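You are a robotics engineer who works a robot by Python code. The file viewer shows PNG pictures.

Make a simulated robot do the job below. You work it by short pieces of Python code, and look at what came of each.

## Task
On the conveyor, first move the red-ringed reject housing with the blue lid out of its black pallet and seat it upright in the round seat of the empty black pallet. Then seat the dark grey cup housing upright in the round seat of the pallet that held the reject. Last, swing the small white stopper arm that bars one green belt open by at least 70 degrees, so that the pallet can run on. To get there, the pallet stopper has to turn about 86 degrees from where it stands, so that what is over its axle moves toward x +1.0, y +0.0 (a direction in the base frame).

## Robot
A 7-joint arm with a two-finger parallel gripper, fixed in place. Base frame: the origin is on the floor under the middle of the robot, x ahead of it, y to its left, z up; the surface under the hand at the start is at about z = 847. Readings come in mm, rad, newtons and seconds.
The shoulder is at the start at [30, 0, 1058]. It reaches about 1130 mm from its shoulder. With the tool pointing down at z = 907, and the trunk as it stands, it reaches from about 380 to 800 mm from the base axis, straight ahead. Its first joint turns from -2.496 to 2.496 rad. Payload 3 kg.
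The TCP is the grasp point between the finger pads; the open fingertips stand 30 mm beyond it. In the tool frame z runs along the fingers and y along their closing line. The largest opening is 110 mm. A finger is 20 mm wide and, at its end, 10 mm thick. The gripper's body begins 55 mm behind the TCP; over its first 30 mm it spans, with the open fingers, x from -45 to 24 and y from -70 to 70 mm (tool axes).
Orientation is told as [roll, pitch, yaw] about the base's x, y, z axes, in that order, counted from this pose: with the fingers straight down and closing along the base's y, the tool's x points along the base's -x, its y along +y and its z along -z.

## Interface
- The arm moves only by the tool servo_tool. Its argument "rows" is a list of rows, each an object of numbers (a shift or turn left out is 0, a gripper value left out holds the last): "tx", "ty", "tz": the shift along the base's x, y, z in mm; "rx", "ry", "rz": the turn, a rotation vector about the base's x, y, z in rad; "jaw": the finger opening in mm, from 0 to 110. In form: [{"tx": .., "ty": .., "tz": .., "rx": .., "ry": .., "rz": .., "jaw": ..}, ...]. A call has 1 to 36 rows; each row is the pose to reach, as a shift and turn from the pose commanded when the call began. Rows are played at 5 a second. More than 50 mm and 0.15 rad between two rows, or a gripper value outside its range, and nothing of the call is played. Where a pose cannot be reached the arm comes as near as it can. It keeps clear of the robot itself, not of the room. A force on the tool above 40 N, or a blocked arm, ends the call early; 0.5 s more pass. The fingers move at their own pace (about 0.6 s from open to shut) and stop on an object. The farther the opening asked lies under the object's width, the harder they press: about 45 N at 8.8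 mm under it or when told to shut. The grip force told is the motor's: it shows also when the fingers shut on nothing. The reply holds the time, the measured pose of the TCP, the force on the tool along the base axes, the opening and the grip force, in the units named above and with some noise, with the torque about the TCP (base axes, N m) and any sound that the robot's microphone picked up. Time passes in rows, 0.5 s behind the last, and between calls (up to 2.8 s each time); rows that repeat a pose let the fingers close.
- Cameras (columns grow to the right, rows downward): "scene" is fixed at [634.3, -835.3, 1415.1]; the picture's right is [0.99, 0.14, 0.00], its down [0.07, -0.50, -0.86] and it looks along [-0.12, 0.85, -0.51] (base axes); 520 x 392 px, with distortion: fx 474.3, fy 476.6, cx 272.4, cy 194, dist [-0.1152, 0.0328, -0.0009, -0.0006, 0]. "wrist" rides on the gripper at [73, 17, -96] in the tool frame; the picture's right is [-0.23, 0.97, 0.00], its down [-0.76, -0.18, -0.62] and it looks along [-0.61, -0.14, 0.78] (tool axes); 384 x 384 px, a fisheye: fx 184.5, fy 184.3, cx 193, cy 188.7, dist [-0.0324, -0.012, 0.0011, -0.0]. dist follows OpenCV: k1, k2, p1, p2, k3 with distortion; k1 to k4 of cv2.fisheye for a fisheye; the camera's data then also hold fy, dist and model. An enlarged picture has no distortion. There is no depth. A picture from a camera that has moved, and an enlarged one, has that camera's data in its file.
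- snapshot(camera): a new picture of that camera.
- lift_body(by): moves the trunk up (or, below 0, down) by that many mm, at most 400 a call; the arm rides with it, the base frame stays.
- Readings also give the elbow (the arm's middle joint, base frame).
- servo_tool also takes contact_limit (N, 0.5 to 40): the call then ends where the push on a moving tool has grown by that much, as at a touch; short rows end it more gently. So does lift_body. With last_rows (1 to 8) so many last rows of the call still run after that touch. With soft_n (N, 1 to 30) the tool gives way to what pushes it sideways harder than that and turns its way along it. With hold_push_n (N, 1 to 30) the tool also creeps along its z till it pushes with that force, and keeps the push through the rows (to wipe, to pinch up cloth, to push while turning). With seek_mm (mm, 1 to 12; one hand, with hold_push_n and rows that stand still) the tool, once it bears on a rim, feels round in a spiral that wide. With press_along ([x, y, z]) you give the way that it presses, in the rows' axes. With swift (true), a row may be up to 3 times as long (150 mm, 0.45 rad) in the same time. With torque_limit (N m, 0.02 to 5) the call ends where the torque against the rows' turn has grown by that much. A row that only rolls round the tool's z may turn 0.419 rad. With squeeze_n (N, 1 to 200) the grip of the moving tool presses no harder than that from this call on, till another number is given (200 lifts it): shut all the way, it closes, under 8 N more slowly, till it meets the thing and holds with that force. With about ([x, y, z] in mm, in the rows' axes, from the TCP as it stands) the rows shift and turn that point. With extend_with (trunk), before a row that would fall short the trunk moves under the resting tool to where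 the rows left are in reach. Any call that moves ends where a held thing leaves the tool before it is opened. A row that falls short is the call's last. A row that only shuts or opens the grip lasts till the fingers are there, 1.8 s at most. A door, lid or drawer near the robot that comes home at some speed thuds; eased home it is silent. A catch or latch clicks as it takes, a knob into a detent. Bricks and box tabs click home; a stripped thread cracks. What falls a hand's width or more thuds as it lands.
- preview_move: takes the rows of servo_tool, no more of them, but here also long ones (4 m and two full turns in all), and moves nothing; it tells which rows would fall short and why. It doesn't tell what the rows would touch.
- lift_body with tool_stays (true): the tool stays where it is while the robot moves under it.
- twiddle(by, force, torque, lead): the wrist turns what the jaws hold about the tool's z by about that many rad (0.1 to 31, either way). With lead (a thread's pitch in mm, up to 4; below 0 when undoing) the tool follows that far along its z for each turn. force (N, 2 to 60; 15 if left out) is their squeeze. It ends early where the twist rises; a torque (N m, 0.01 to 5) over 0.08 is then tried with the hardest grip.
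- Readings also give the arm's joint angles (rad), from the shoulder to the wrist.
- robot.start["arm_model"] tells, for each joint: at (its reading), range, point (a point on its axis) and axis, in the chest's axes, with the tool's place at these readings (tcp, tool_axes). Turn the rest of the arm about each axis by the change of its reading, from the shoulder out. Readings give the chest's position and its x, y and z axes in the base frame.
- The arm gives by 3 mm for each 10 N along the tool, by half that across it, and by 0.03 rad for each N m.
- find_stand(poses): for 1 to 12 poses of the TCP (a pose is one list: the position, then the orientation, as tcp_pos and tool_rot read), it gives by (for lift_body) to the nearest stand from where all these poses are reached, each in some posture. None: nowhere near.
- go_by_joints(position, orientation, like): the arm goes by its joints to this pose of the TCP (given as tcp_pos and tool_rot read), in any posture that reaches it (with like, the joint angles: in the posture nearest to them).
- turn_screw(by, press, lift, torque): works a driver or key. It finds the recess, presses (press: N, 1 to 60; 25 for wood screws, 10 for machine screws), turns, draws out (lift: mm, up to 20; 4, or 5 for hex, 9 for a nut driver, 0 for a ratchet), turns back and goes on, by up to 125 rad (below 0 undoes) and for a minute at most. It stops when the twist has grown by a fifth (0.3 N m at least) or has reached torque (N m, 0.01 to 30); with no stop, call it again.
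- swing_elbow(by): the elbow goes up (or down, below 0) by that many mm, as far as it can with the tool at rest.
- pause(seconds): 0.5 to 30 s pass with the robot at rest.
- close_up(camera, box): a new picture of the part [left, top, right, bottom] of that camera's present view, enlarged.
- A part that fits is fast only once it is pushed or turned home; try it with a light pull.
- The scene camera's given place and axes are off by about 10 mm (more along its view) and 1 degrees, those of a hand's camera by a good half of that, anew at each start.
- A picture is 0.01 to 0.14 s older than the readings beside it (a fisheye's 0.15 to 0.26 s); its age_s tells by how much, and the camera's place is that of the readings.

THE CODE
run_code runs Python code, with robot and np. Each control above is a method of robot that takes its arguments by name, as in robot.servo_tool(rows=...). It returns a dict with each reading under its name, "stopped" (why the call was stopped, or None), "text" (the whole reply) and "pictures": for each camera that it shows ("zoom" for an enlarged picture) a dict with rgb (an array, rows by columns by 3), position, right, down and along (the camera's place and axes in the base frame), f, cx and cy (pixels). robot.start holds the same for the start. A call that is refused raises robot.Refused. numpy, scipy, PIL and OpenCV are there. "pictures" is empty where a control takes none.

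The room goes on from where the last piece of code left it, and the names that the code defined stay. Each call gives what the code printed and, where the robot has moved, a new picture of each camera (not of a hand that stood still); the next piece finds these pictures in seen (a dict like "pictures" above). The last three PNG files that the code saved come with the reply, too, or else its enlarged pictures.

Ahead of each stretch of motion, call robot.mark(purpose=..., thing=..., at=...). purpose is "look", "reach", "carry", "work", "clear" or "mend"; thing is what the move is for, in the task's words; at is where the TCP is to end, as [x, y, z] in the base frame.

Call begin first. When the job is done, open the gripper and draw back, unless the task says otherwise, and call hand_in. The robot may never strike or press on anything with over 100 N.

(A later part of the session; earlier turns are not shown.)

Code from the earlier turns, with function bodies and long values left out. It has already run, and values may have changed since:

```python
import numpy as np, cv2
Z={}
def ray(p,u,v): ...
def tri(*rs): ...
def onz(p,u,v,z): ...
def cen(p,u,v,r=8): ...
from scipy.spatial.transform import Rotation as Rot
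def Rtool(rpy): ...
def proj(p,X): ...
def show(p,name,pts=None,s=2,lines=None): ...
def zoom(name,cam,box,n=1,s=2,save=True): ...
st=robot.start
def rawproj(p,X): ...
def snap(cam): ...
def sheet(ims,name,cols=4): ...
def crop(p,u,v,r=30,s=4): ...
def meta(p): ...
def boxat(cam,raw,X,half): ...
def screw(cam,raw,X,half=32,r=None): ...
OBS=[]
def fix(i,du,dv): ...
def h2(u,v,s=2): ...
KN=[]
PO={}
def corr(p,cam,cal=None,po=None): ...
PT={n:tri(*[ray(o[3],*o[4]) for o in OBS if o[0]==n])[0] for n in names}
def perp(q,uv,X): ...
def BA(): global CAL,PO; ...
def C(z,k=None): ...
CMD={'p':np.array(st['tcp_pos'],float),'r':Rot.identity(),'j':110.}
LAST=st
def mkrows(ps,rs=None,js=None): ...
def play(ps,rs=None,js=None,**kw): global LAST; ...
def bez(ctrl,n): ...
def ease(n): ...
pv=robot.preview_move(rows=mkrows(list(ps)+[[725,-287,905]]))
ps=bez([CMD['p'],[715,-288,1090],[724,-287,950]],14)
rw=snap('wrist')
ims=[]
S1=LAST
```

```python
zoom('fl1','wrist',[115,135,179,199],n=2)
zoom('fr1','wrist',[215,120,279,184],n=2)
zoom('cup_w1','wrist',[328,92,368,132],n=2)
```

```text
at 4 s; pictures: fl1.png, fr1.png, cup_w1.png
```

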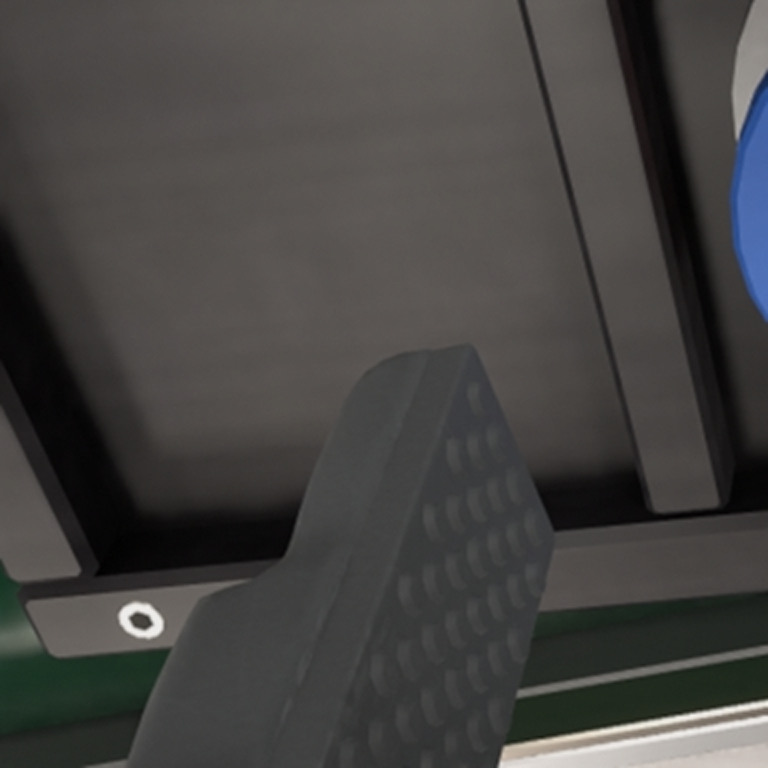

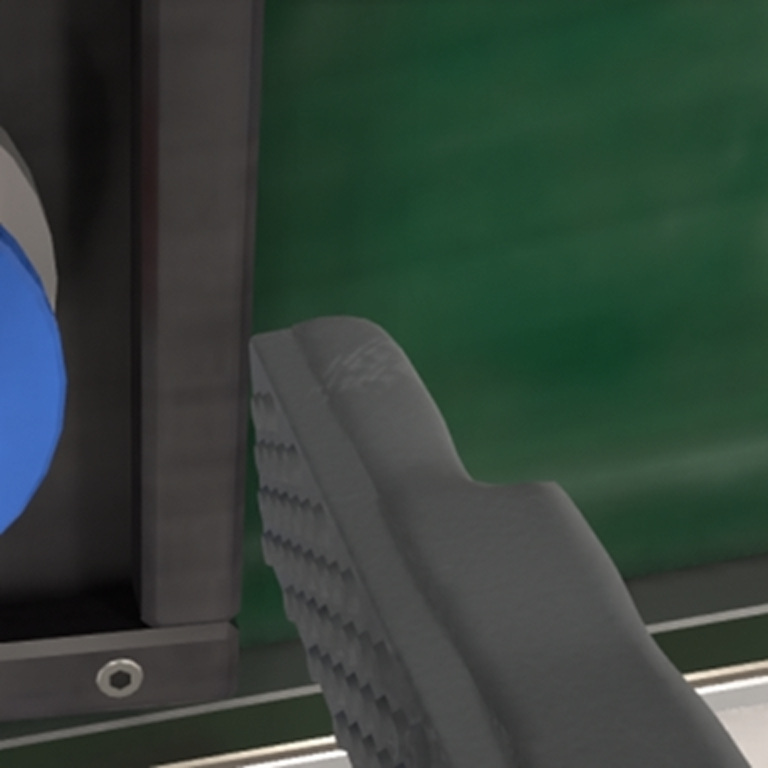

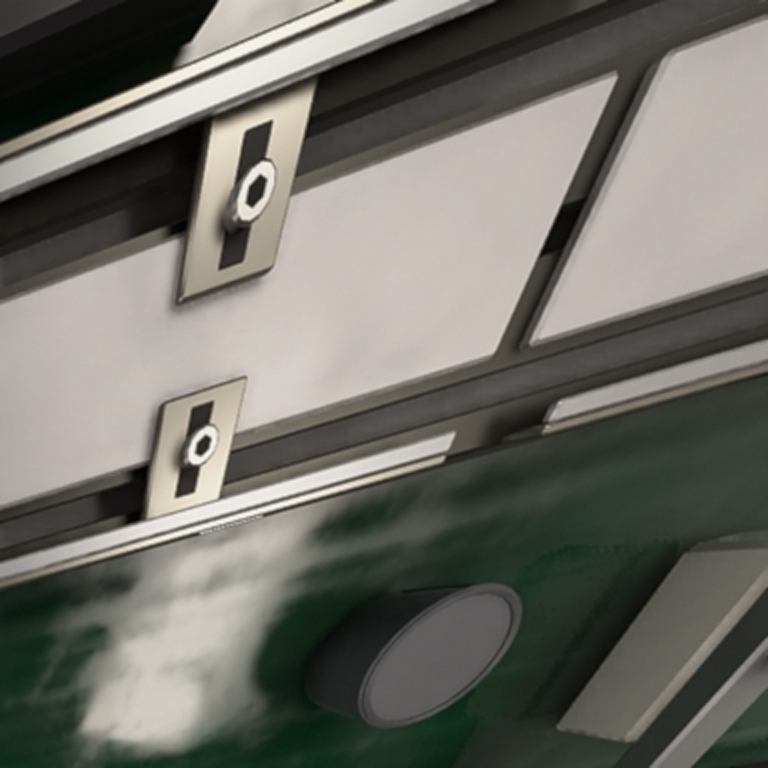

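```python
fix(16,0,.4);fix(17,1.6,5.6);fix(18,10.7,10.9);fix(19,-.2,0)
T1=np.array(S1['tcp_pos']);R1=Rtool(S1['tool_rot'])
for z,cam,t,uv in [('fl1','wrist',[10,36*-1,30],(471,343)),('fl1','wrist',[-10,-36,30],(554,533)),('fr1','wrist',[10,36,30],(250,336))]:
    KN.append((T1+R1@np.array(t,float),cam,1,meta(Z[z]),h2(*uv),0.6))
s=BA()
def circ(P):
    P=np.array(P)[:,:2];A=np.c_[2*P,np.ones(len(P))];x=np.linalg.lstsq(A,(P**2).sum(1),rcond=None)[0]
    r=np.sqrt(x[2]+x[0]**2+x[1]**2);return np.r_[x[:2],2*r,10*np.std(np.linalg.norm(P-x[:2],axis=1))]
def cz(q,uvs,z): return circ([onz(q,*h2(*uv),z) for uv in uvs])
def contour(mask):
    cs,_=cv2.findContours(mask.astype(np.uint8),cv2.RETR_LIST,cv2.CHAIN_APPROX_NONE)
    return [c[:,0,:] for c in sorted(cs,key=cv2.contourArea,reverse=True)]
def big(z): return cv2.resize(Z[z]['rgb'],None,fx=2,fy=2,interpolation=cv2.INTER_CUBIC).astype(float)
g=big('ring_s0').mean(2);m=g>150;m[:,:250]=0;m[:,800:]=0
cs=contour(m)
g=big('ring_w0').mean(2);m=g>115;m[:300]=0;m[560:]=0;m[:,:235]=0;m[:,480:]=0
cw=contour(m)
for z in(864,866,868,870):
    print(z,'seatE',cz(C('ring_s0'),cs[0][::8],z),cz(C('ring_s0'),cs[1][::8],z),cz(C('ring_w0',0),cw[0][::5],z))
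lidw=[(166,445),(180,515),(215,570),(280,612),(358,626),(440,607),(505,563),(547,500),(561,437)]
ringw=[(164,360),(180,290),(222,226),(290,183),(362,170),(440,187),(505,238),(543,305),(553,360)]
rings=[(309,545),(322,510),(318,600),(365,660),(430,694),(500,706),(580,692),(635,655),(658,602),(648,555)]
for z in(864,866,868,870): print(z,'seatR',cz(C('lid_w1',1),ringw,z),cz(C('f_s1'),rings,z))
b=big('lid_s0');c=contour((b[...,2]-b[...,0])>60)[0];c=c[c[:,1]<260]
for z in(888,890,892,894): print(z,'lid',cz(C('lid_w1',1),lidw,z),cz(C('lid_s0'),c[::6],z))
```

```text
cost 11.022245770653555 92 48 max 1.7720289218645888
scene [ 6.7  4.7 -8. ] [-0.82, 0.02, 0.08]
wrist [-2.2  2.5 -7.5] [-0.12, -0.1, -0.22]
E1 [ 458.9 -179.9  866.2] [0.5 0.8 0.7]
E2 [ 562.8 -179.7  866.2] [0.6 0.7 0.7]
E3 [ 459.  -319.6  866.2] [0.4 0.7 0.7]
E4 [ 562.8 -319.5  866.2] [0.4 0.5 0.7]
R1 [ 681.2 -250.6  866.2] [0.5 0.5 0.7]
R2 [ 784.4 -261.4  866.2] [0.7 0.5 0.7]
R3 [ 666.5 -389.4  866.2] [0.5 0.5 0.7]
R4 [ 769.8 -400.2  866.2] [0.7 0.5 0.7]
864 seatE [ 511.3 -290.4   49.5    0.6] [ 511.3 -290.3   40.7    0.5] [ 510.5 -288.7   49.5    0.7]
866 seatE [ 511.8 -292.4   49.3    0.6] [ 511.8 -292.3   40.6    0.5] [ 509.9 -288.9   49.3    0.7]
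868 seatE [ 512.3 -294.4   49.1    0.6] [ 512.3 -294.4   40.4    0.5] [ 509.2 -289.    49.     0.7]
870 seatE [ 512.8 -296.4   48.9    0.6] [ 512.8 -296.4   40.3    0.5] [ 508.6 -289.2   48.8    0.7]
864 seatR [ 728.8 -286.7   49.1    1.7] [ 729.2 -288.7   49.8    3.8]
866 seatR [ 728.  -286.5   48.6    1.7] [ 728.9 -290.7   49.6    3.8]
868 seatR [ 727.1 -286.4   48.1    1.7] [ 728.5 -292.7   49.5    3.8]
870 seatR [ 726.2 -286.2   47.6    1.7] [ 728.2 -294.7   49.3    3.8]
888 lid [ 729.2 -286.7   45.4    2.2] [ 729.5 -287.7   46.2    1. ]
890 lid [ 728.2 -286.6   44.9    2.2] [ 729.2 -289.8   46.     1. ]
892 lid [ 727.3 -286.4   44.3    2.2] [ 728.9 -291.9   45.8    1. ]
894 lid [ 726.3 -286.2   43.8    2.1] [ 728.5 -294.    45.6    1. ]
at 4 s; pictures: none, as the robot has not moved
```

```python
def aim(X): return np.array(X,float)-(np.array(LAST['tcp_pos'])-CMD['p'])
robot.mark(purpose='reach',thing='red-ringed reject housing with the blue lid',at=[729.7,-286.7,901])
g=aim([729.7,-286.7,901])
ps=list(bez([CMD['p'],[g[0],g[1],930],g],6))
js=list(72+(58-72)*ease(6))
r=play(ps,js=js)
```

```text
time: 5.7
tcp_pos: [729.0, -285.3, 900.3]
tool_rot: [0.001, -0.002, 0.0]
force: [-0.8, 0.0, -0.1]
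ft_torque: [0.0, -0.02, -0.04]
width: 57.9
grasp_force: 0.1
joint angles: [0.435, 0.522, -0.031, 0.042, 0.0, 0.469, -0.372]
elbow: [516.2, -204.3, 1224.6]
joints allow a turn about the tool's z of: [3.491, -2.618]
trunk travel left (down, up): [-436.0, 54.0]
chest position: [0.8, 0.2, 1141.4]
chest axes: [[1.0, -0.0002, -0.0008], [0.0002, 1.0, 0.0], [0.0008, 0.0, 1.0]]
at 6 s; pictures: scene, wrist
```

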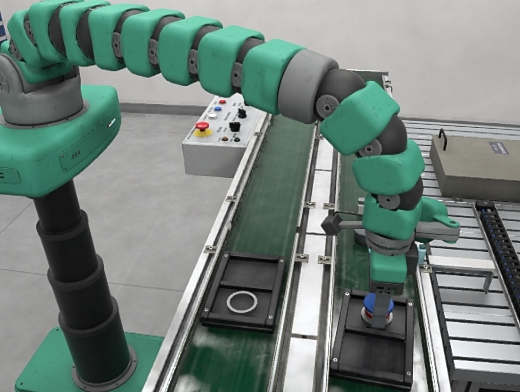

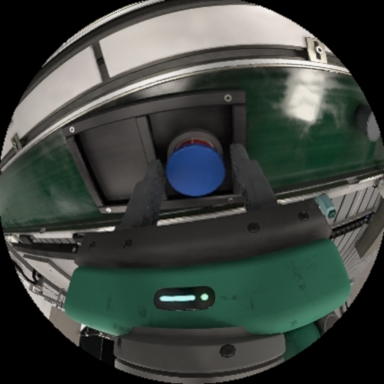

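```python
def screw2(cam,raw,X0,half=32):
    u,v=rawproj(corr(raw,cam),X0)[0];X=onz(raw,u,v,X0[2])
    p=zoom('tmp',cam,boxat(cam,raw,X,half),n=1,save=False);q=corr(p,cam)
    from scipy.ndimage import map_coordinates
    g=p['rgb'].astype(float).mean(2);a=np.linspace(0,2*np.pi,24,endpoint=False);U=np.c_[np.cos(a),np.sin(a),0*a]
    def sc(d):
        c=X0+np.r_[d,0];f=lambda r:map_coordinates(g,proj(q,c+r*U)[:,::-1].T,order=1,mode='nearest')
        return -(f(1.7).mean()+f(2.2).mean()-f(0.8).mean()-f(3.0).mean())
    G=[(x,y) for x in np.arange(-3,3.1,.4) for y in np.arange(-3,3.1,.4)];d=np.array(min(G,key=sc))
    G=np.array([d+(x,y) for x in np.arange(-.6,.61,.1) for y in np.arange(-.6,.61,.1)]);v=-np.array([sc(k) for k in G]);w=np.clip(v-.85*v.max(),0,None);d=w@G/w.sum()
    return p,tuple(proj(q,X0+np.r_[d,0])[0])
def addview(k,nms):
    rw=snap('wrist');ims=[]
    for nm in nms:
        p,uv=screw2('wrist',rw,PT[nm]);OBS.append((nm,'wrist',k,meta(p),uv));ims.append(crop(p,*uv))
    sheet(ims,'sheet')
addview(2,['R1','R2','R3','R4']);s=BA()
zoom('lid_w2','wrist',[145,115,245,215],n=2);zoom('f_s2','scene',[345,275,415,340],n=2)
b=big('lid_w2');c=contour((b[...,2]-b[...,0])>40)[0];c=c[c[:,1]>np.median(c[:,1])]
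for z in(885,886,887,888): print(z,cz(C('lid_w2',2),c[::6],z))
```

```text
cost 20.64706173299523 106 54 max 2.089042143683261
scene [ 7.1  5.1 -9. ] [-0.82, -0.0, 0.14]
wrist [-1.9  2.7 -7.9] [-0.11, -0.21, -0.2]
E1 [ 458.7 -179.9  865.7] [0.5 0.8 0.6]
E2 [ 562.7 -179.8  865.6] [0.5 0.6 0.6]
E3 [ 458.7 -319.8  865.7] [0.4 0.7 0.6]
E4 [ 562.7 -319.8  865.7] [0.4 0.5 0.6]
R1 [ 681.2 -250.9  865.7] [0.5 0.4 0.6]
R2 [ 784.5 -261.9  865.6] [0.6 0.4 0.6]
R3 [ 666.5 -390.   865.7] [0.5 0.4 0.6]
R4 [ 769.9 -400.9  865.7] [0.6 0.5 0.6]
885 [ 730.9 -287.6   46.1    1. ]
886 [ 730.2 -287.4   45.8    1. ]
887 [ 729.6 -287.3   45.4    1. ]
888 [ 728.9 -287.2   45.     1. ]
at 6 s; pictures: sheet.png, lid_w2.png, f_s2.png
```

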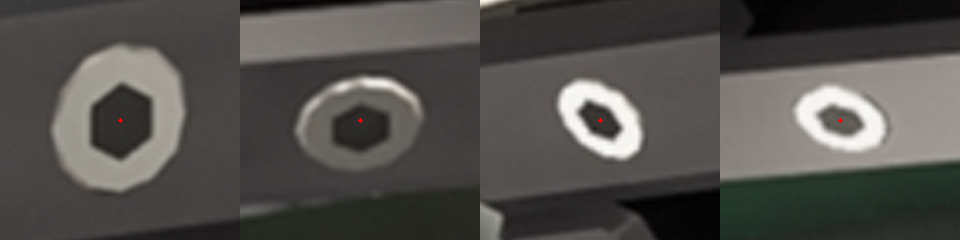

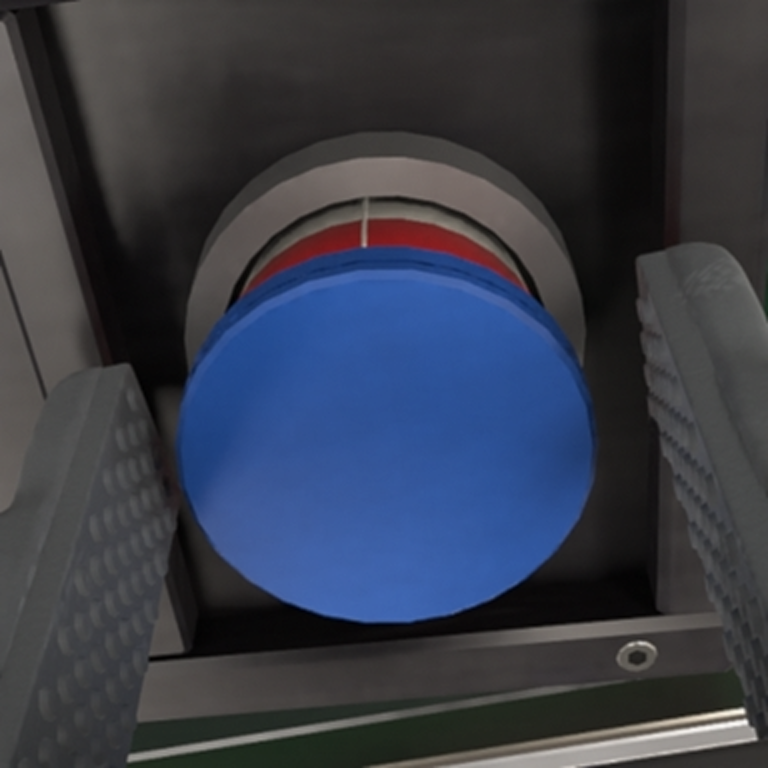

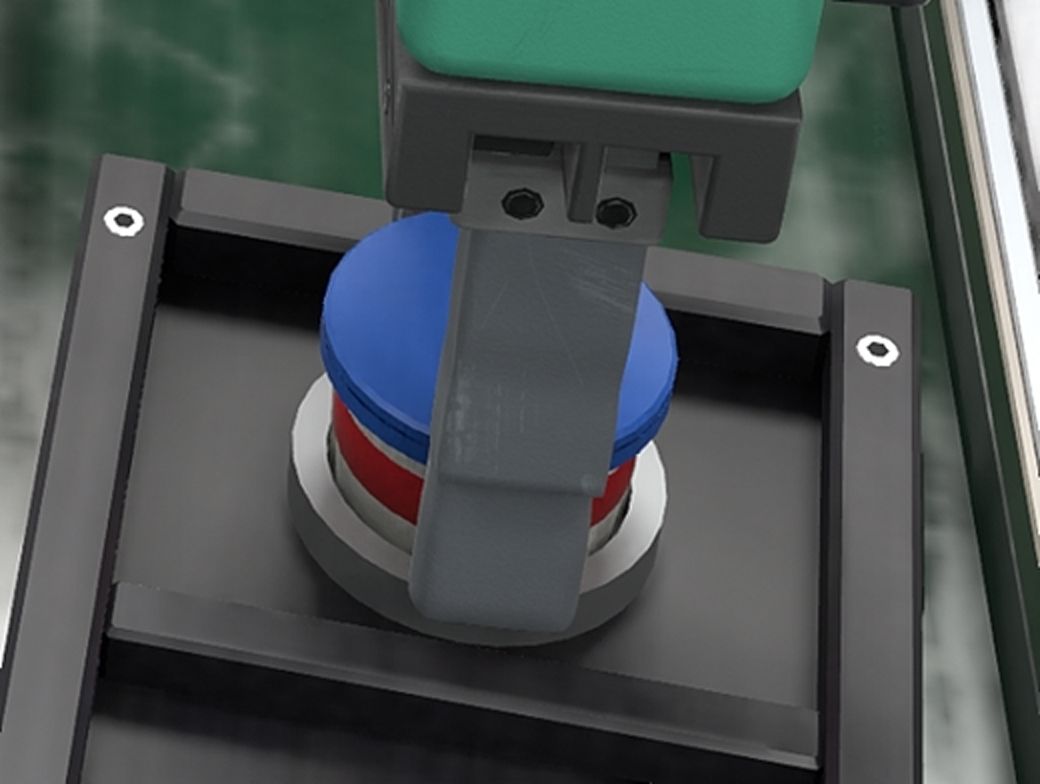

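```python
g=aim([730.3,-287.0,900.3])
r=play([g,g],js=[52,0],squeeze_n=25)
zoom('lid_w3','wrist',[145,115,245,215],n=2);zoom('f_s3','scene',[345,275,415,340],n=2)
def lidfit(z):
    b=big(z);c=contour((b[...,2]-b[...,0])>40)[0];c=c[c[:,1]>np.percentile(c[:,1],58)]
    T=np.array(LAST['tcp_pos'])
    for dz in(-16,-15,-14): print(dz,cz(C(z),c[::6],T[2]+dz)-np.r_[T[:2],0,0])
lidfit('lid_w3');G1=LAST
```

```text
time: 6.5
tcp_pos: [728.7, -287.5, 900.0]
tool_rot: [0.001, 0.005, 0.001]
force: [-0.7, -0.9, 0.0]
ft_torque: [-0.03, 0.0, 0.01]
width: 45.5
grasp_force: 16.0
joint angles: [0.435, 0.532, -0.03, 0.024, -0.002, 0.485, -0.374]
elbow: [518.3, -203.5, 1218.1]
joints allow a turn about the tool's z of: [3.491, -2.618]
trunk travel left (down, up): [-436.0, 54.0]
chest position: [0.7, 0.1, 1141.4]
chest axes: [[1.0, -0.0002, -0.0008], [0.0002, 1.0, 0.0], [0.0008, 0.0, 1.0]]
-16 [ 3.2 -0.8 45.9  0.9]
-15 [ 2.5 -0.7 45.5  0.9]
-14 [ 1.9 -0.5 45.1  0.9]
at 7 s; pictures: scene, wrist, lid_w3.png, f_s3.png
```

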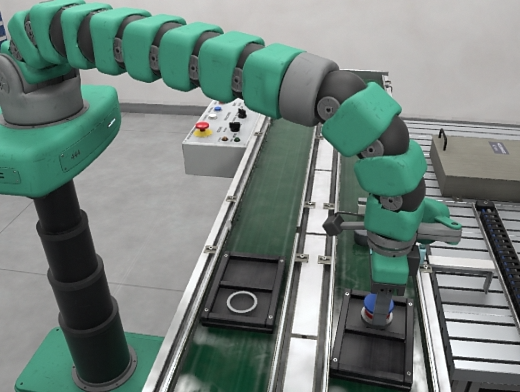

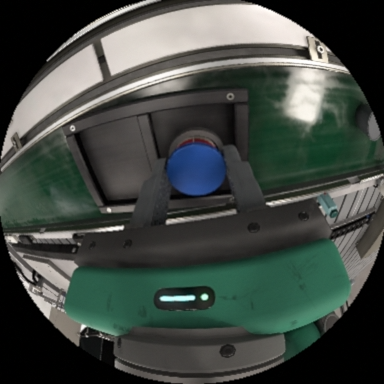

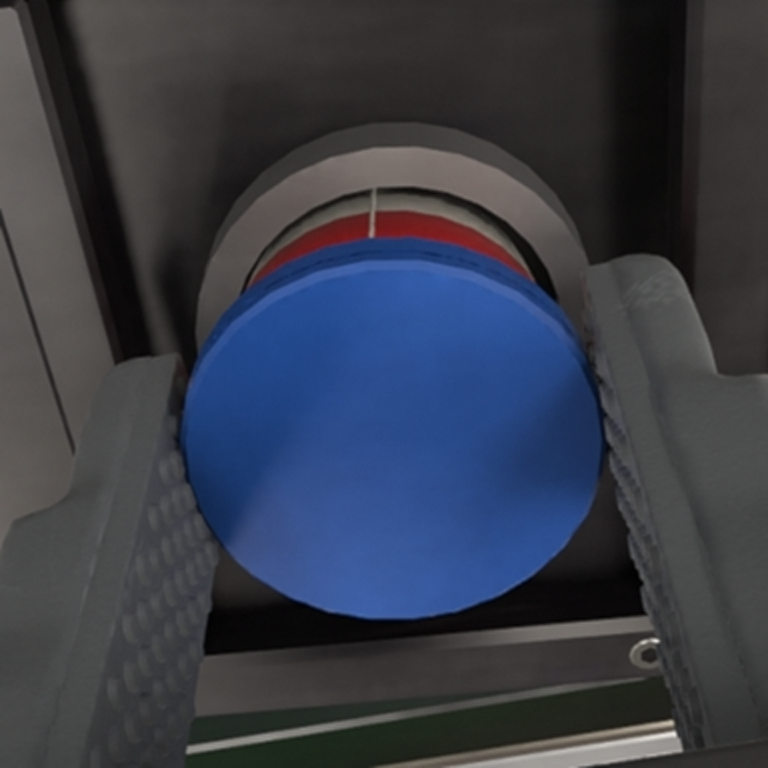

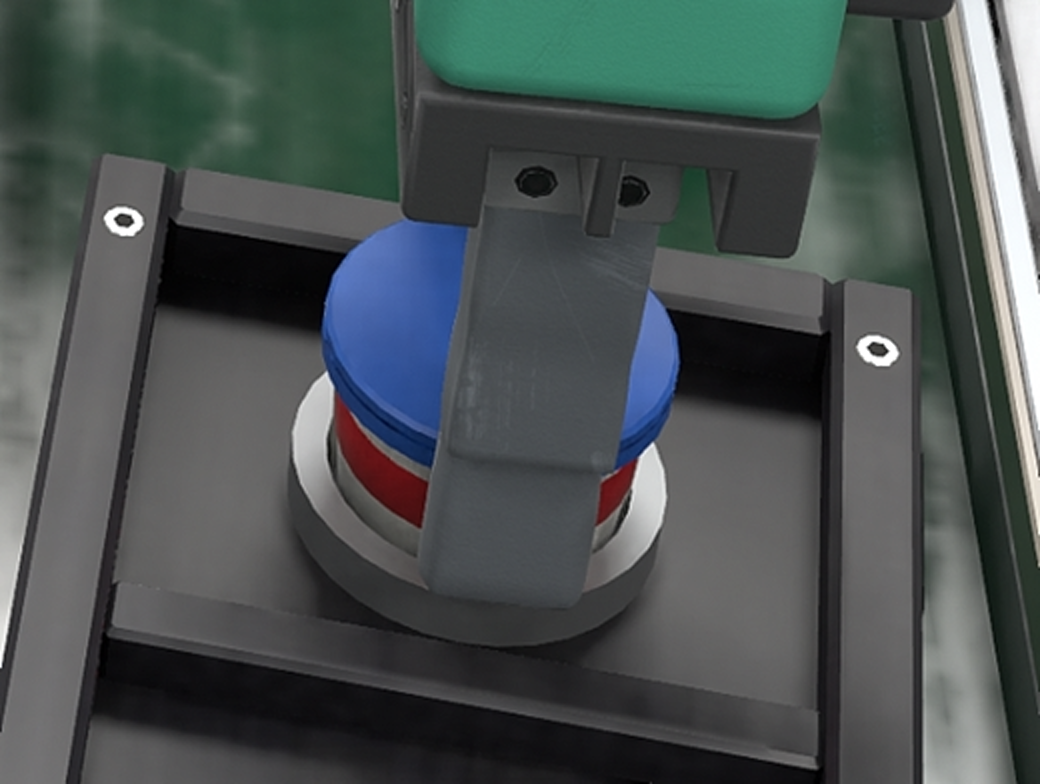

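```python
for z in(861,862): print(z,'seatE',cz(C('ring_s0'),cs[0][::8],z),cz(C('ring_w0',0),cw[0][::5],z),'seatR',cz(C('lid_w1',1),ringw,z),cz(C('f_s1'),rings,z))
robot.mark(purpose='carry',thing='red-ringed reject housing with the blue lid',at=[508.7,-288.3,900])
p0=CMD['p'].copy()
up=[p0+[0,0,d] for d in(2,7,15)]
e=np.array([508.7,-288.3,916])
def bez2(ctrl,n,v0=0,v1=0):
    P=np.array(ctrl,float);t=np.linspace(0,1,400)
    from math import comb
    k=len(P)-1
    B=sum(comb(k,i)*np.outer(t**i*(1-t)**(k-i),P[i]) for i in range(k+1))
    L=np.r_[0,np.cumsum(np.linalg.norm(np.diff(B,axis=0),axis=1))]
    u=np.arange(1,n+1)/n;a=v0*n/L[-1];b=v1*n/L[-1]
    e=(3*u**2-2*u**3)+a*(u**3-2*u**2+u)+b*(u**3-u**2)
    return list(np.array([np.interp(e*L[-1],L,B[:,i]) for i in range(3)]).T)
ps=up+bez2([up[-1],up[-1]+[0,0,55],e+[0,0,55],e],13,v0=10)
pv=robot.preview_move(rows=mkrows(ps));print(pv['text'])
if 'every row' in pv['text']: r=play(ps)
```

```text
861 seatE [ 510.5 -288.1   49.8    0.6] [ 511.1 -288.8   49.9    0.8] seatR [ 730.  -287.2   49.9    1.7] [ 729.6 -286.7   50.1    3.8]
862 seatE [ 510.8 -289.1   49.7    0.6] [ 510.8 -288.8   49.8    0.8] seatR [ 729.6 -287.1   49.6    1.7] [ 729.5 -287.7   50.     3.8]
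every row is in reach
time: 10.3
tcp_pos: [505.5, -287.7, 916.8]
tool_rot: [0.003, 0.002, 0.001]
force: [0.1, 0.6, -1.2]
ft_torque: [0.02, 0.0, -0.02]
width: 45.3
grasp_force: 22.0
joint angles: [0.527, 0.312, 0.021, 0.403, -0.042, 0.199, -0.525]
elbow: [402.5, -227.6, 1363.6]
joints allow a turn about the tool's z of: [3.84, -2.618]
trunk travel left (down, up): [-436.0, 54.0]
chest position: [0.6, 0.1, 1141.4]
chest axes: [[1.0, 0.0, -0.0007], [0.0, 1.0, 0.0001], [0.0007, -0.0001, 1.0]]
at 10 s; pictures: scene, wrist
```

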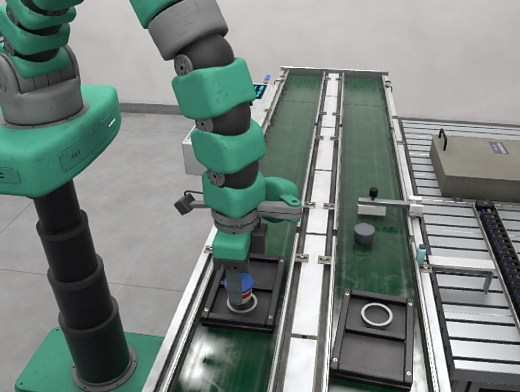

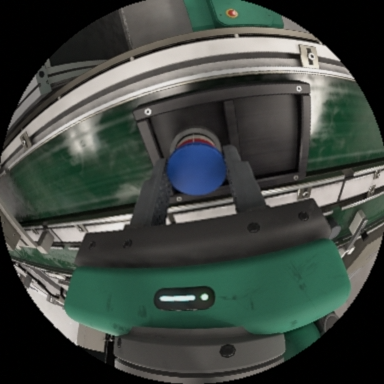

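```python
addview(4,['E1','E2','E3','E4']);s=BA()
zoom('ringR_s','scene',[350,290,404,340],n=3,save=False)
zoom('lid_w4','wrist',[145,115,245,215],n=2);zoom('f_s4','scene',[210,268,272,322],n=2)
lidfit('lid_w4');print(PO[4][:3],PO[4][3:]*1000)
g=big('ringR_s').mean(2);m=g>150;m[:,:250]=0;m[:,800:]=0
cR=contour(m)
for z in(861,862): print(z,'seatE',cz(C('ring_s0'),cs[0][::8],z),cz(C('ring_w0',0),cw[0][::5],z),'seatR',cz(C('lid_w1',1),ringw,z),cz(C('ringR_s'),cR[0][::8],z),cz(C('ringR_s'),cR[1][::8],z))
```

```text
cost 28.152211229140782 120 60 max 2.998596789459645
scene [ 6.5  4.9 -9.6] [-0.84, 0.06, 0.16]
wrist [-2.1  2.7 -8.1] [-0.1, -0.13, -0.12]
E1 [ 458.8 -179.5  865.1] [0.4 0.5 0.6]
E2 [ 562.9 -179.6  865. ] [0.5 0.5 0.6]
E3 [ 458.7 -319.6  865.1] [0.3 0.5 0.5]
E4 [ 562.8 -319.7  865.1] [0.4 0.4 0.5]
R1 [ 681.5 -250.8  865.1] [0.4 0.4 0.6]
R2 [ 785.1 -261.8  865. ] [0.6 0.4 0.6]
R3 [ 666.6 -390.1  865.1] [0.4 0.4 0.5]
R4 [ 770.2 -401.1  865.1] [0.5 0.5 0.6]
-16 [ 3.2 -0.1 46.   1.1]
-15 [ 2.6  0.  45.6  1.1]
-14 [ 1.9  0.1 45.2  1. ]
[ 0.   0.1 -0.7] [-0.2  0.7  0.2]
861 seatE [ 510.7 -288.5   49.8    0.6] [ 511.  -288.6   49.9    0.8] seatR [ 730.1 -287.1   49.9    1.8] [ 730.2 -287.2   49.9    0.6] [ 730.2 -287.1   40.9    0.5]
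862 seatE [ 511.  -289.5   49.7    0.6] [ 510.7 -288.7   49.8    0.8] seatR [ 729.7 -287.    49.6    1.7] [ 730.  -288.2   49.8    0.6] [ 730.  -288.1   40.8    0.5]
at 10 s; pictures: sheet.png, lid_w4.png, f_s4.png
```

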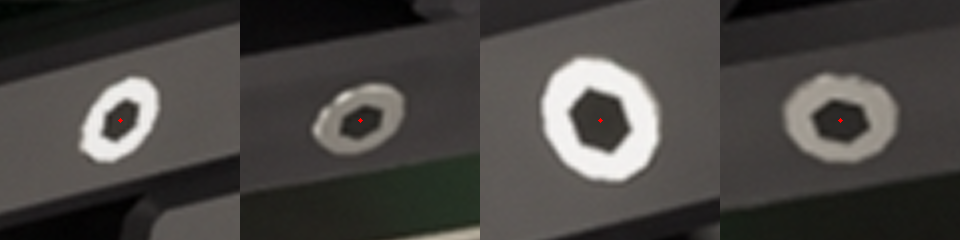

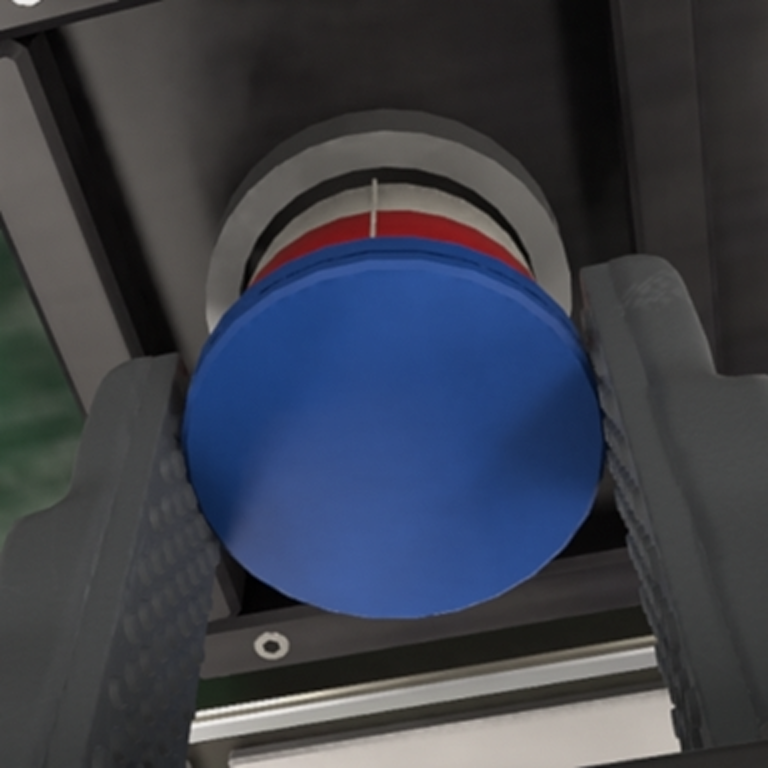

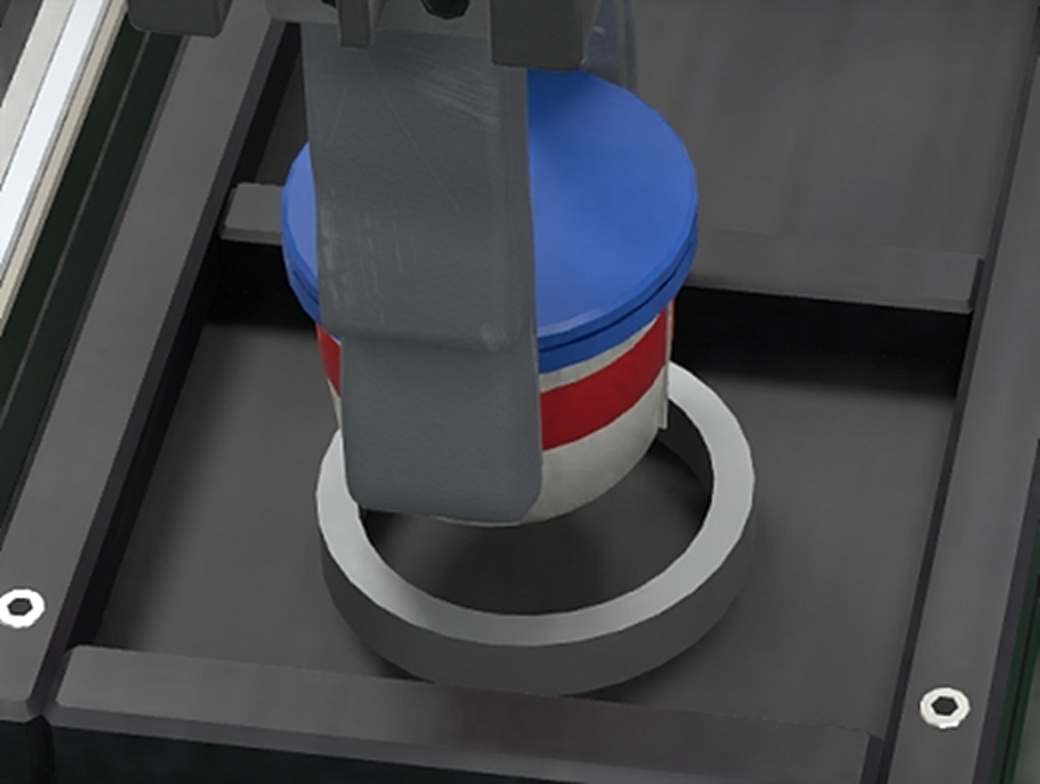

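```python
lp=[(282,205),(290,170),(308,145),(590,72),(640,98),(680,140),(697,190)]
for z in(899,900,901,902): print(z,cz(C('f_s4'),lp,z))
b=big('lid_s0');c=contour((b[...,2]-b[...,0])>60)[0];c=c[c[:,1]<260]
for z in(884,885,886): print(z,cz(C('lid_s0'),c[::6],z))
```

```text
899 [ 505.8 -282.9   46.4    1.7]
900 [ 506.  -284.    46.3    1.7]
901 [ 506.3 -285.1   46.2    1.7]
902 [ 506.6 -286.2   46.1    1.7]
884 [ 730.5 -285.    46.5    1. ]
885 [ 730.3 -286.1   46.4    1. ]
886 [ 730.1 -287.2   46.3    1. ]
at 10 s; pictures: none, as the robot has not moved
```

```python
g=aim([509.0,-288.8,910.5]);p0=CMD['p'].copy()
r=play([p0+(g-p0)*[.7,.7,.45],g],contact_limit=5)
err=np.array(r['tcp_pos'][:2])-[509.1,-288.8];print('err',err)
if not r['stopped'] and np.linalg.norm(err)<1.8:
    p0=CMD['p'].copy();g=aim([509.1,-288.8,898.5]);g[:2]=p0[:2]-0.7*err
    r=play([[g[0],g[1],z] for z in np.linspace(p0[2],g[2],6)[1:]],contact_limit=4)
zoom('lid_w5','wrist',[145,115,245,215],n=2);zoom('f_s5','scene',[210,268,272,322],n=2)
```

```text
time: 11.0
tcp_pos: [510.5, -288.5, 910.6]
tool_rot: [0.004, 0.002, 0.001]
force: [0.1, 0.2, 0.0]
ft_torque: [0.04, -0.01, 0.0]
width: 45.3
grasp_force: 21.6
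joint angles: [0.524, 0.318, 0.021, 0.398, -0.042, 0.199, -0.525]
elbow: [405.8, -229.2, 1358.6]
joints allow a turn about the tool's z of: [3.665, -2.618]
trunk travel left (down, up): [-436.0, 54.0]
chest position: [0.6, 0.1, 1141.4]
chest axes: [[1.0, 0.0, -0.0007], [0.0, 1.0, 0.0001], [0.0007, -0.0001, 1.0]]
err [1.4 0.3]
time: 12.8
tcp_pos: [510.5, -290.1, 899.7]
tool_rot: [0.003, 0.002, 0.001]
force: [1.0, 0.7, 1.7]
ft_torque: [-0.01, 0.01, -0.02]
width: 45.3
grasp_force: 21.5
joint angles: [0.525, 0.326, 0.023, 0.396, -0.042, 0.192, -0.525]
elbow: [409.0, -234.7, 1350.4]
joints allow a turn about the tool's z of: [3.665, -2.618]
trunk travel left (down, up): [-436.0, 54.0]
chest position: [0.5, 0.2, 1141.4]
chest axes: [[1.0, 0.0, -0.0006], [0.0, 1.0, 0.0], [0.0006, 0.0, 1.0]]
stopped in row 5: the force on the tool changed by as much as was asked; the commanded pose now lies on the row's line, as far along as the tool got
at 13 s; pictures: scene, wrist, lid_w5.png, f_s5.png
```

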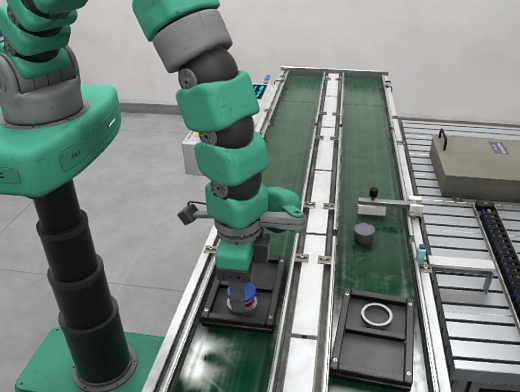

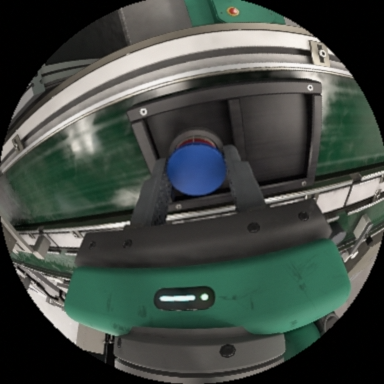

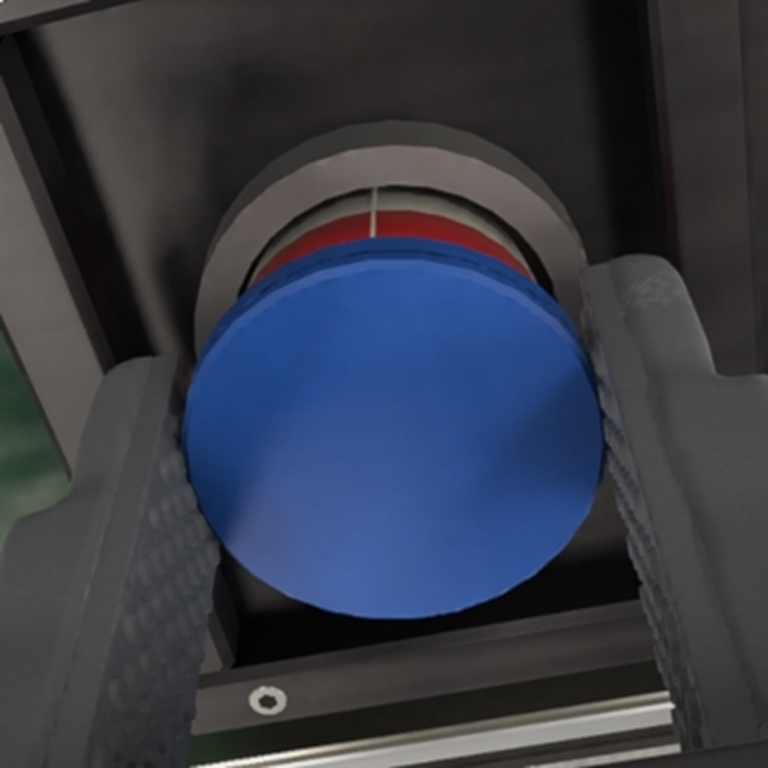

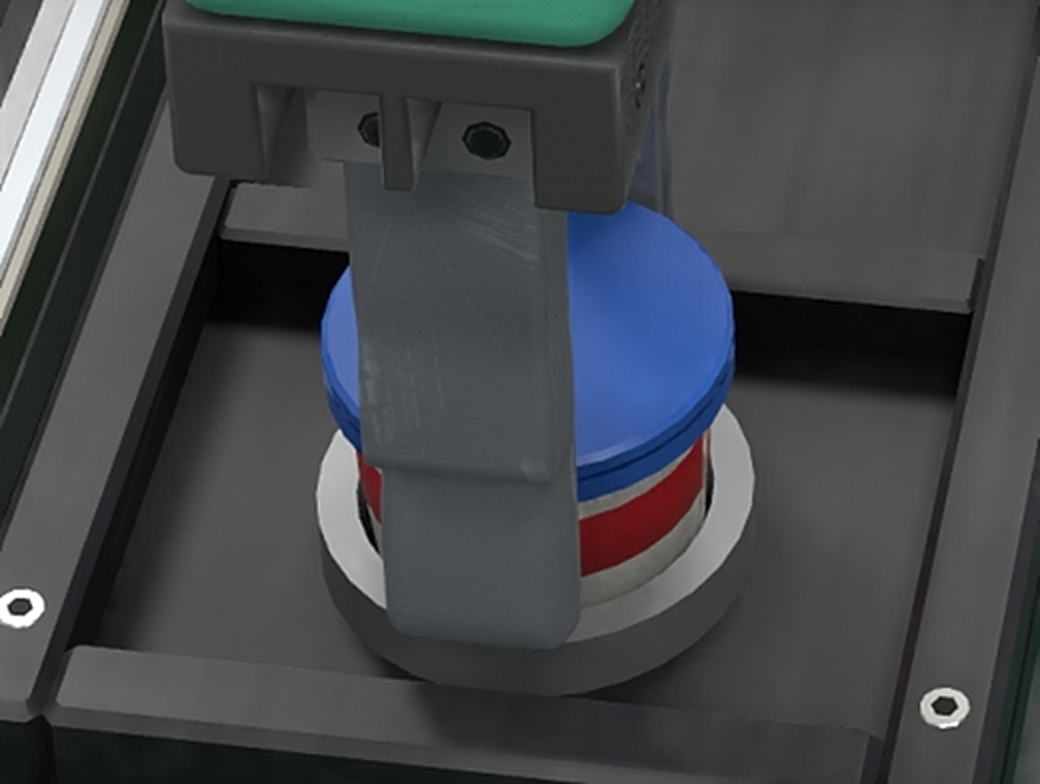

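```python
show(Z['cup_s0'],'cup_s0');zoom('stop_s0','scene',[352,180,428,226],n=3)
rw=snap('wrist');print(rawproj(rw,[[720,-70,870],[740,0,900],[810,0,880]]))
zoom('stop_w5','wrist',boxat('wrist',rw,np.array([740,-20,880]),28),n=2)
```

```text
[[336.6 243.9]
 [361.2 250.1]
 [345.3 259.5]]
at 13 s; pictures: cup_s0.png, stop_s0.png, stop_w5.png
```

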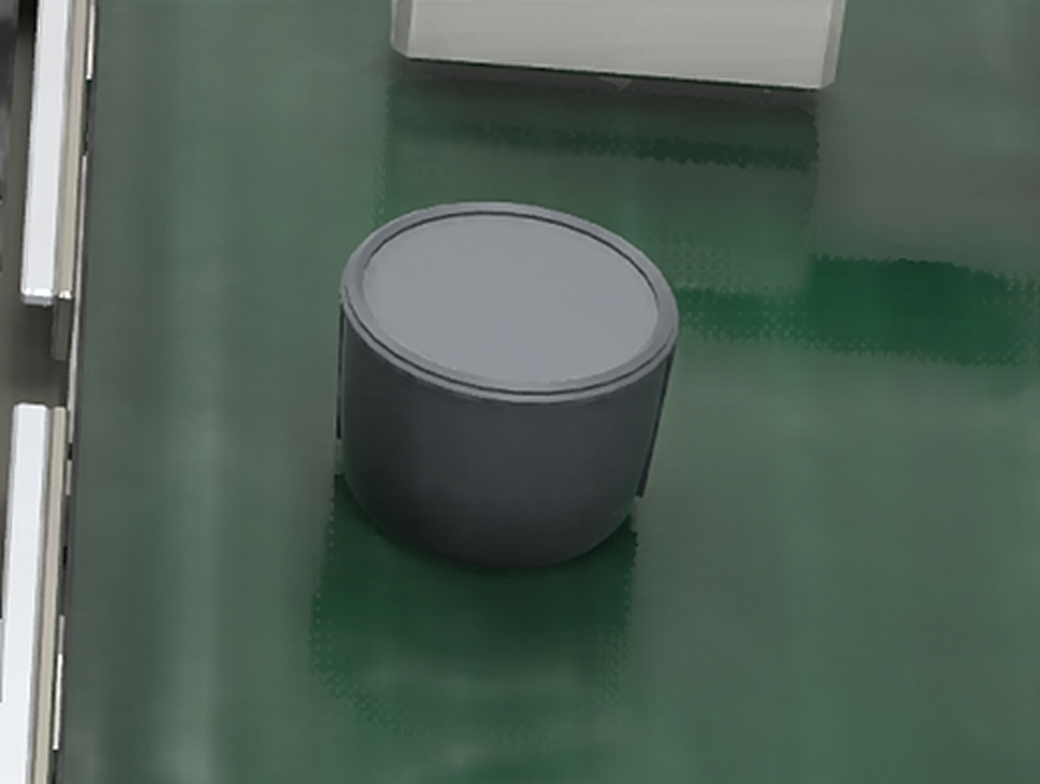

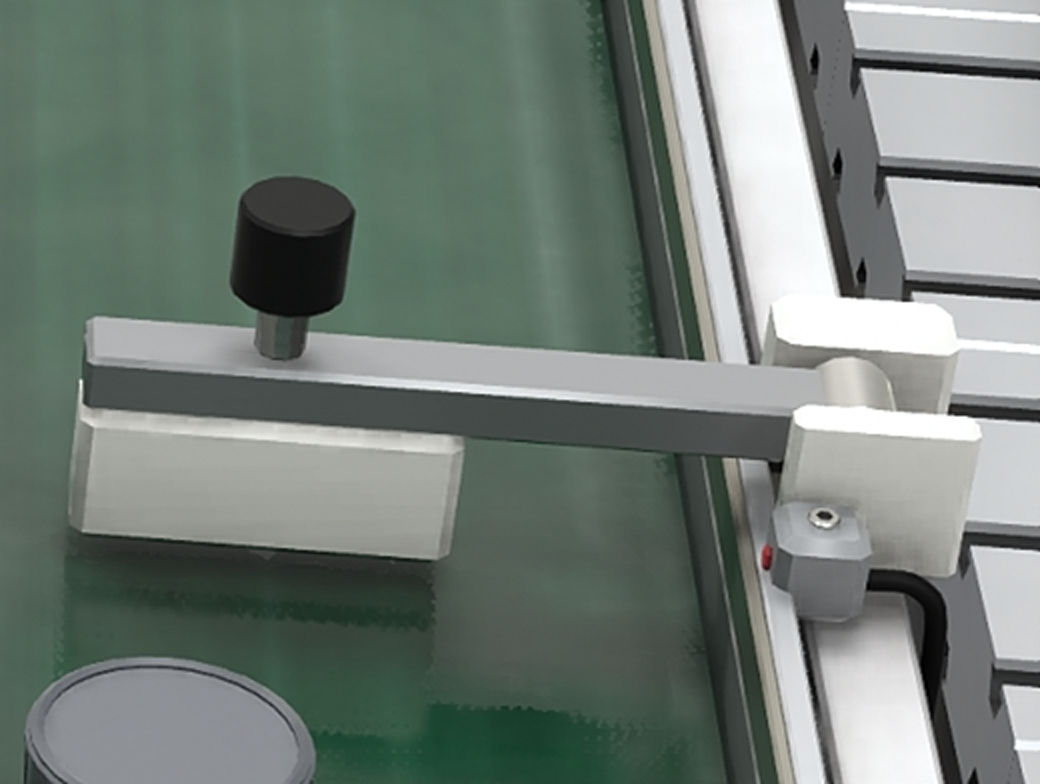

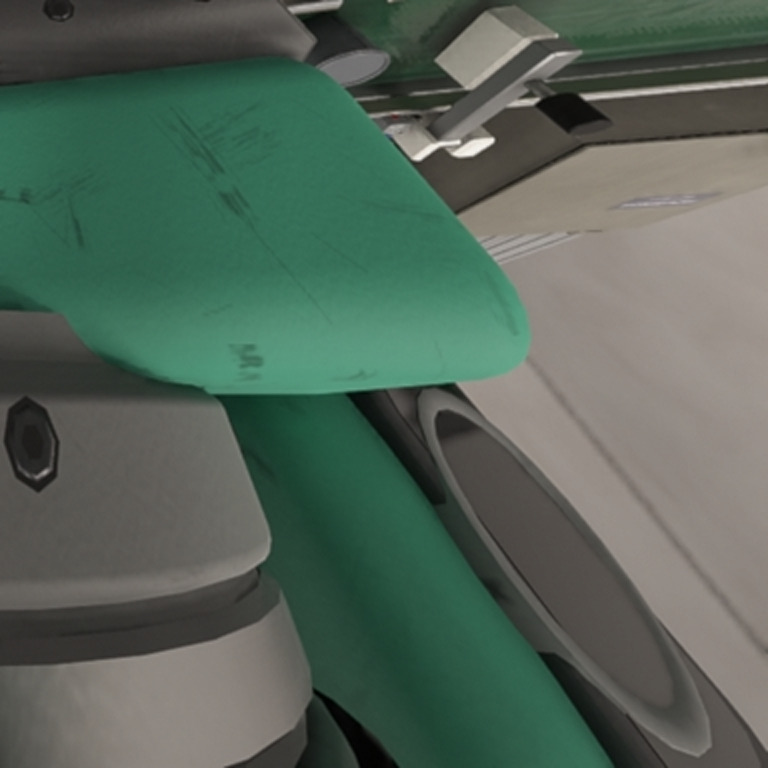

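```python
def t2(a,ua,b,ub,ka=None,kb=None): 
    X,e=tri(ray(C(a,ka),*h2(*ua)),ray(C(b,kb),*h2(*ub)));return np.r_[X,e[0]]
print('cup',t2('cup_s0',(510,298),'cup_w1',(441,656),kb=1))
cups=[(342,285),(370,235),(430,207),(495,201),(570,215),(640,255),(678,320),(650,370),(590,395),(525,402),(440,383),(370,340)]
for z in(866,868,870,872):print(z,cz(C('cup_s0'),cups,z))
print('knob top',t2('stop_s0',(297,205),'stop_w5',(590,126)))
print('block bottom near-left',t2('stop_s0',(80,533),'stop_w5',(487,9)))
print('block bottom near-right',t2('stop_s0',(441,560),'stop_w5',(436,60)))
print('bar end top near',t2('stop_s0',(88,360),'stop_w5',(555,52)))
print('hub',t2('stop_s0',(856,385),'stop_w5',(447,143)))
```

```text
cup [714.2 -59.2 864.1   0.1]
866 [714.  -62.   42.8   3.5]
868 [713.8 -64.9  42.6   3.5]
870 [713.5 -67.7  42.5   3.5]
872 [713.3 -70.6  42.3   3.5]
knob top [731.9  29.7 905.3   0.3]
block bottom near-left [703.5  22.1 846.3   0.1]
block bottom near-right [760.6  22.3 846.5   0.3]
bar end top near [701.9  23.7 877.8   0.2]
hub [821.4  31.4 878.8   0.2]
at 13 s; pictures: none, as the robot has not moved
```

```python
for z in(834,836,838,840): print(z,onz(C('cup_s0'),*h2(505,566),z))
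robot.mark(purpose='clear',thing='red-ringed reject housing with the blue lid',at=[510,-290,925])
p0=CMD['p'].copy()
r=play([p0,p0+[0,0,3],p0+[0,0,12],p0+[0,0,25]],js=[60,60,60,60])
robot.mark(purpose='reach',thing='dark grey cup housing',at=[714.2,-59.2,881])
p0=CMD['p'].copy();e=np.array([714.2,-59.2,897])
ps=bez2([p0,p0+[10,10,45],e+[0,0,85],e],14,v0=6)
pv=robot.preview_move(rows=mkrows(ps));print(pv['text'])
if 'every row' in pv['text']: r=play(ps)
zoom('cup_w6','wrist',[145,110,245,210],n=2);rs=snap('scene');zoom('cup_s6','scene',boxat('scene',rs,np.array([714,-59,875]),28),n=2)
zoom('rej_s6','scene',[210,268,272,322],n=2)
```

```text
834 [716.3 -75.7 834. ]
836 [716.  -78.3 836. ]
838 [715.8 -81.  838. ]
840 [715.5 -83.6 840. ]
time: 14.3
tcp_pos: [510.0, -289.8, 923.6]
tool_rot: [0.003, 0.002, 0.001]
force: [0.0, 0.2, -0.5]
ft_torque: [0.02, 0.06, -0.01]
width: 60.6
grasp_force: 0.1
joint angles: [0.524, 0.309, 0.023, 0.398, -0.045, 0.206, -0.524]
elbow: [402.0, -230.4, 1370.0]
joints allow a turn about the tool's z of: [3.665, -2.618]
trunk travel left (down, up): [-436.0, 54.0]
chest position: [0.6, 0.1, 1141.4]
chest axes: [[1.0, 0.0001, -0.0007], [-0.0001, 1.0, 0.0001], [0.0007, -0.0001, 1.0]]
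every row is in reach
time: 17.6
tcp_pos: [712.9, -58.0, 896.4]
tool_rot: [0.003, 0.002, 0.001]
force: [-0.1, 0.2, -0.5]
ft_torque: [-0.03, 0.0, 0.0]
width: 60.6
grasp_force: 0.0
joint angles: [0.248, 0.429, -0.124, 0.204, 0.082, 0.344, -0.052]
elbow: [529.0, -47.9, 1286.1]
joints allow a turn about the tool's z of: [3.142, -3.142]
trunk travel left (down, up): [-436.0, 54.0]
chest position: [0.8, 0.2, 1141.4]
chest axes: [[1.0, 0.0001, -0.0009], [-0.0001, 1.0, 0.0], [0.0009, 0.0, 1.0]]
at 18 s; pictures: scene, wrist, cup_w6.png, cup_s6.png, rej_s6.png
```

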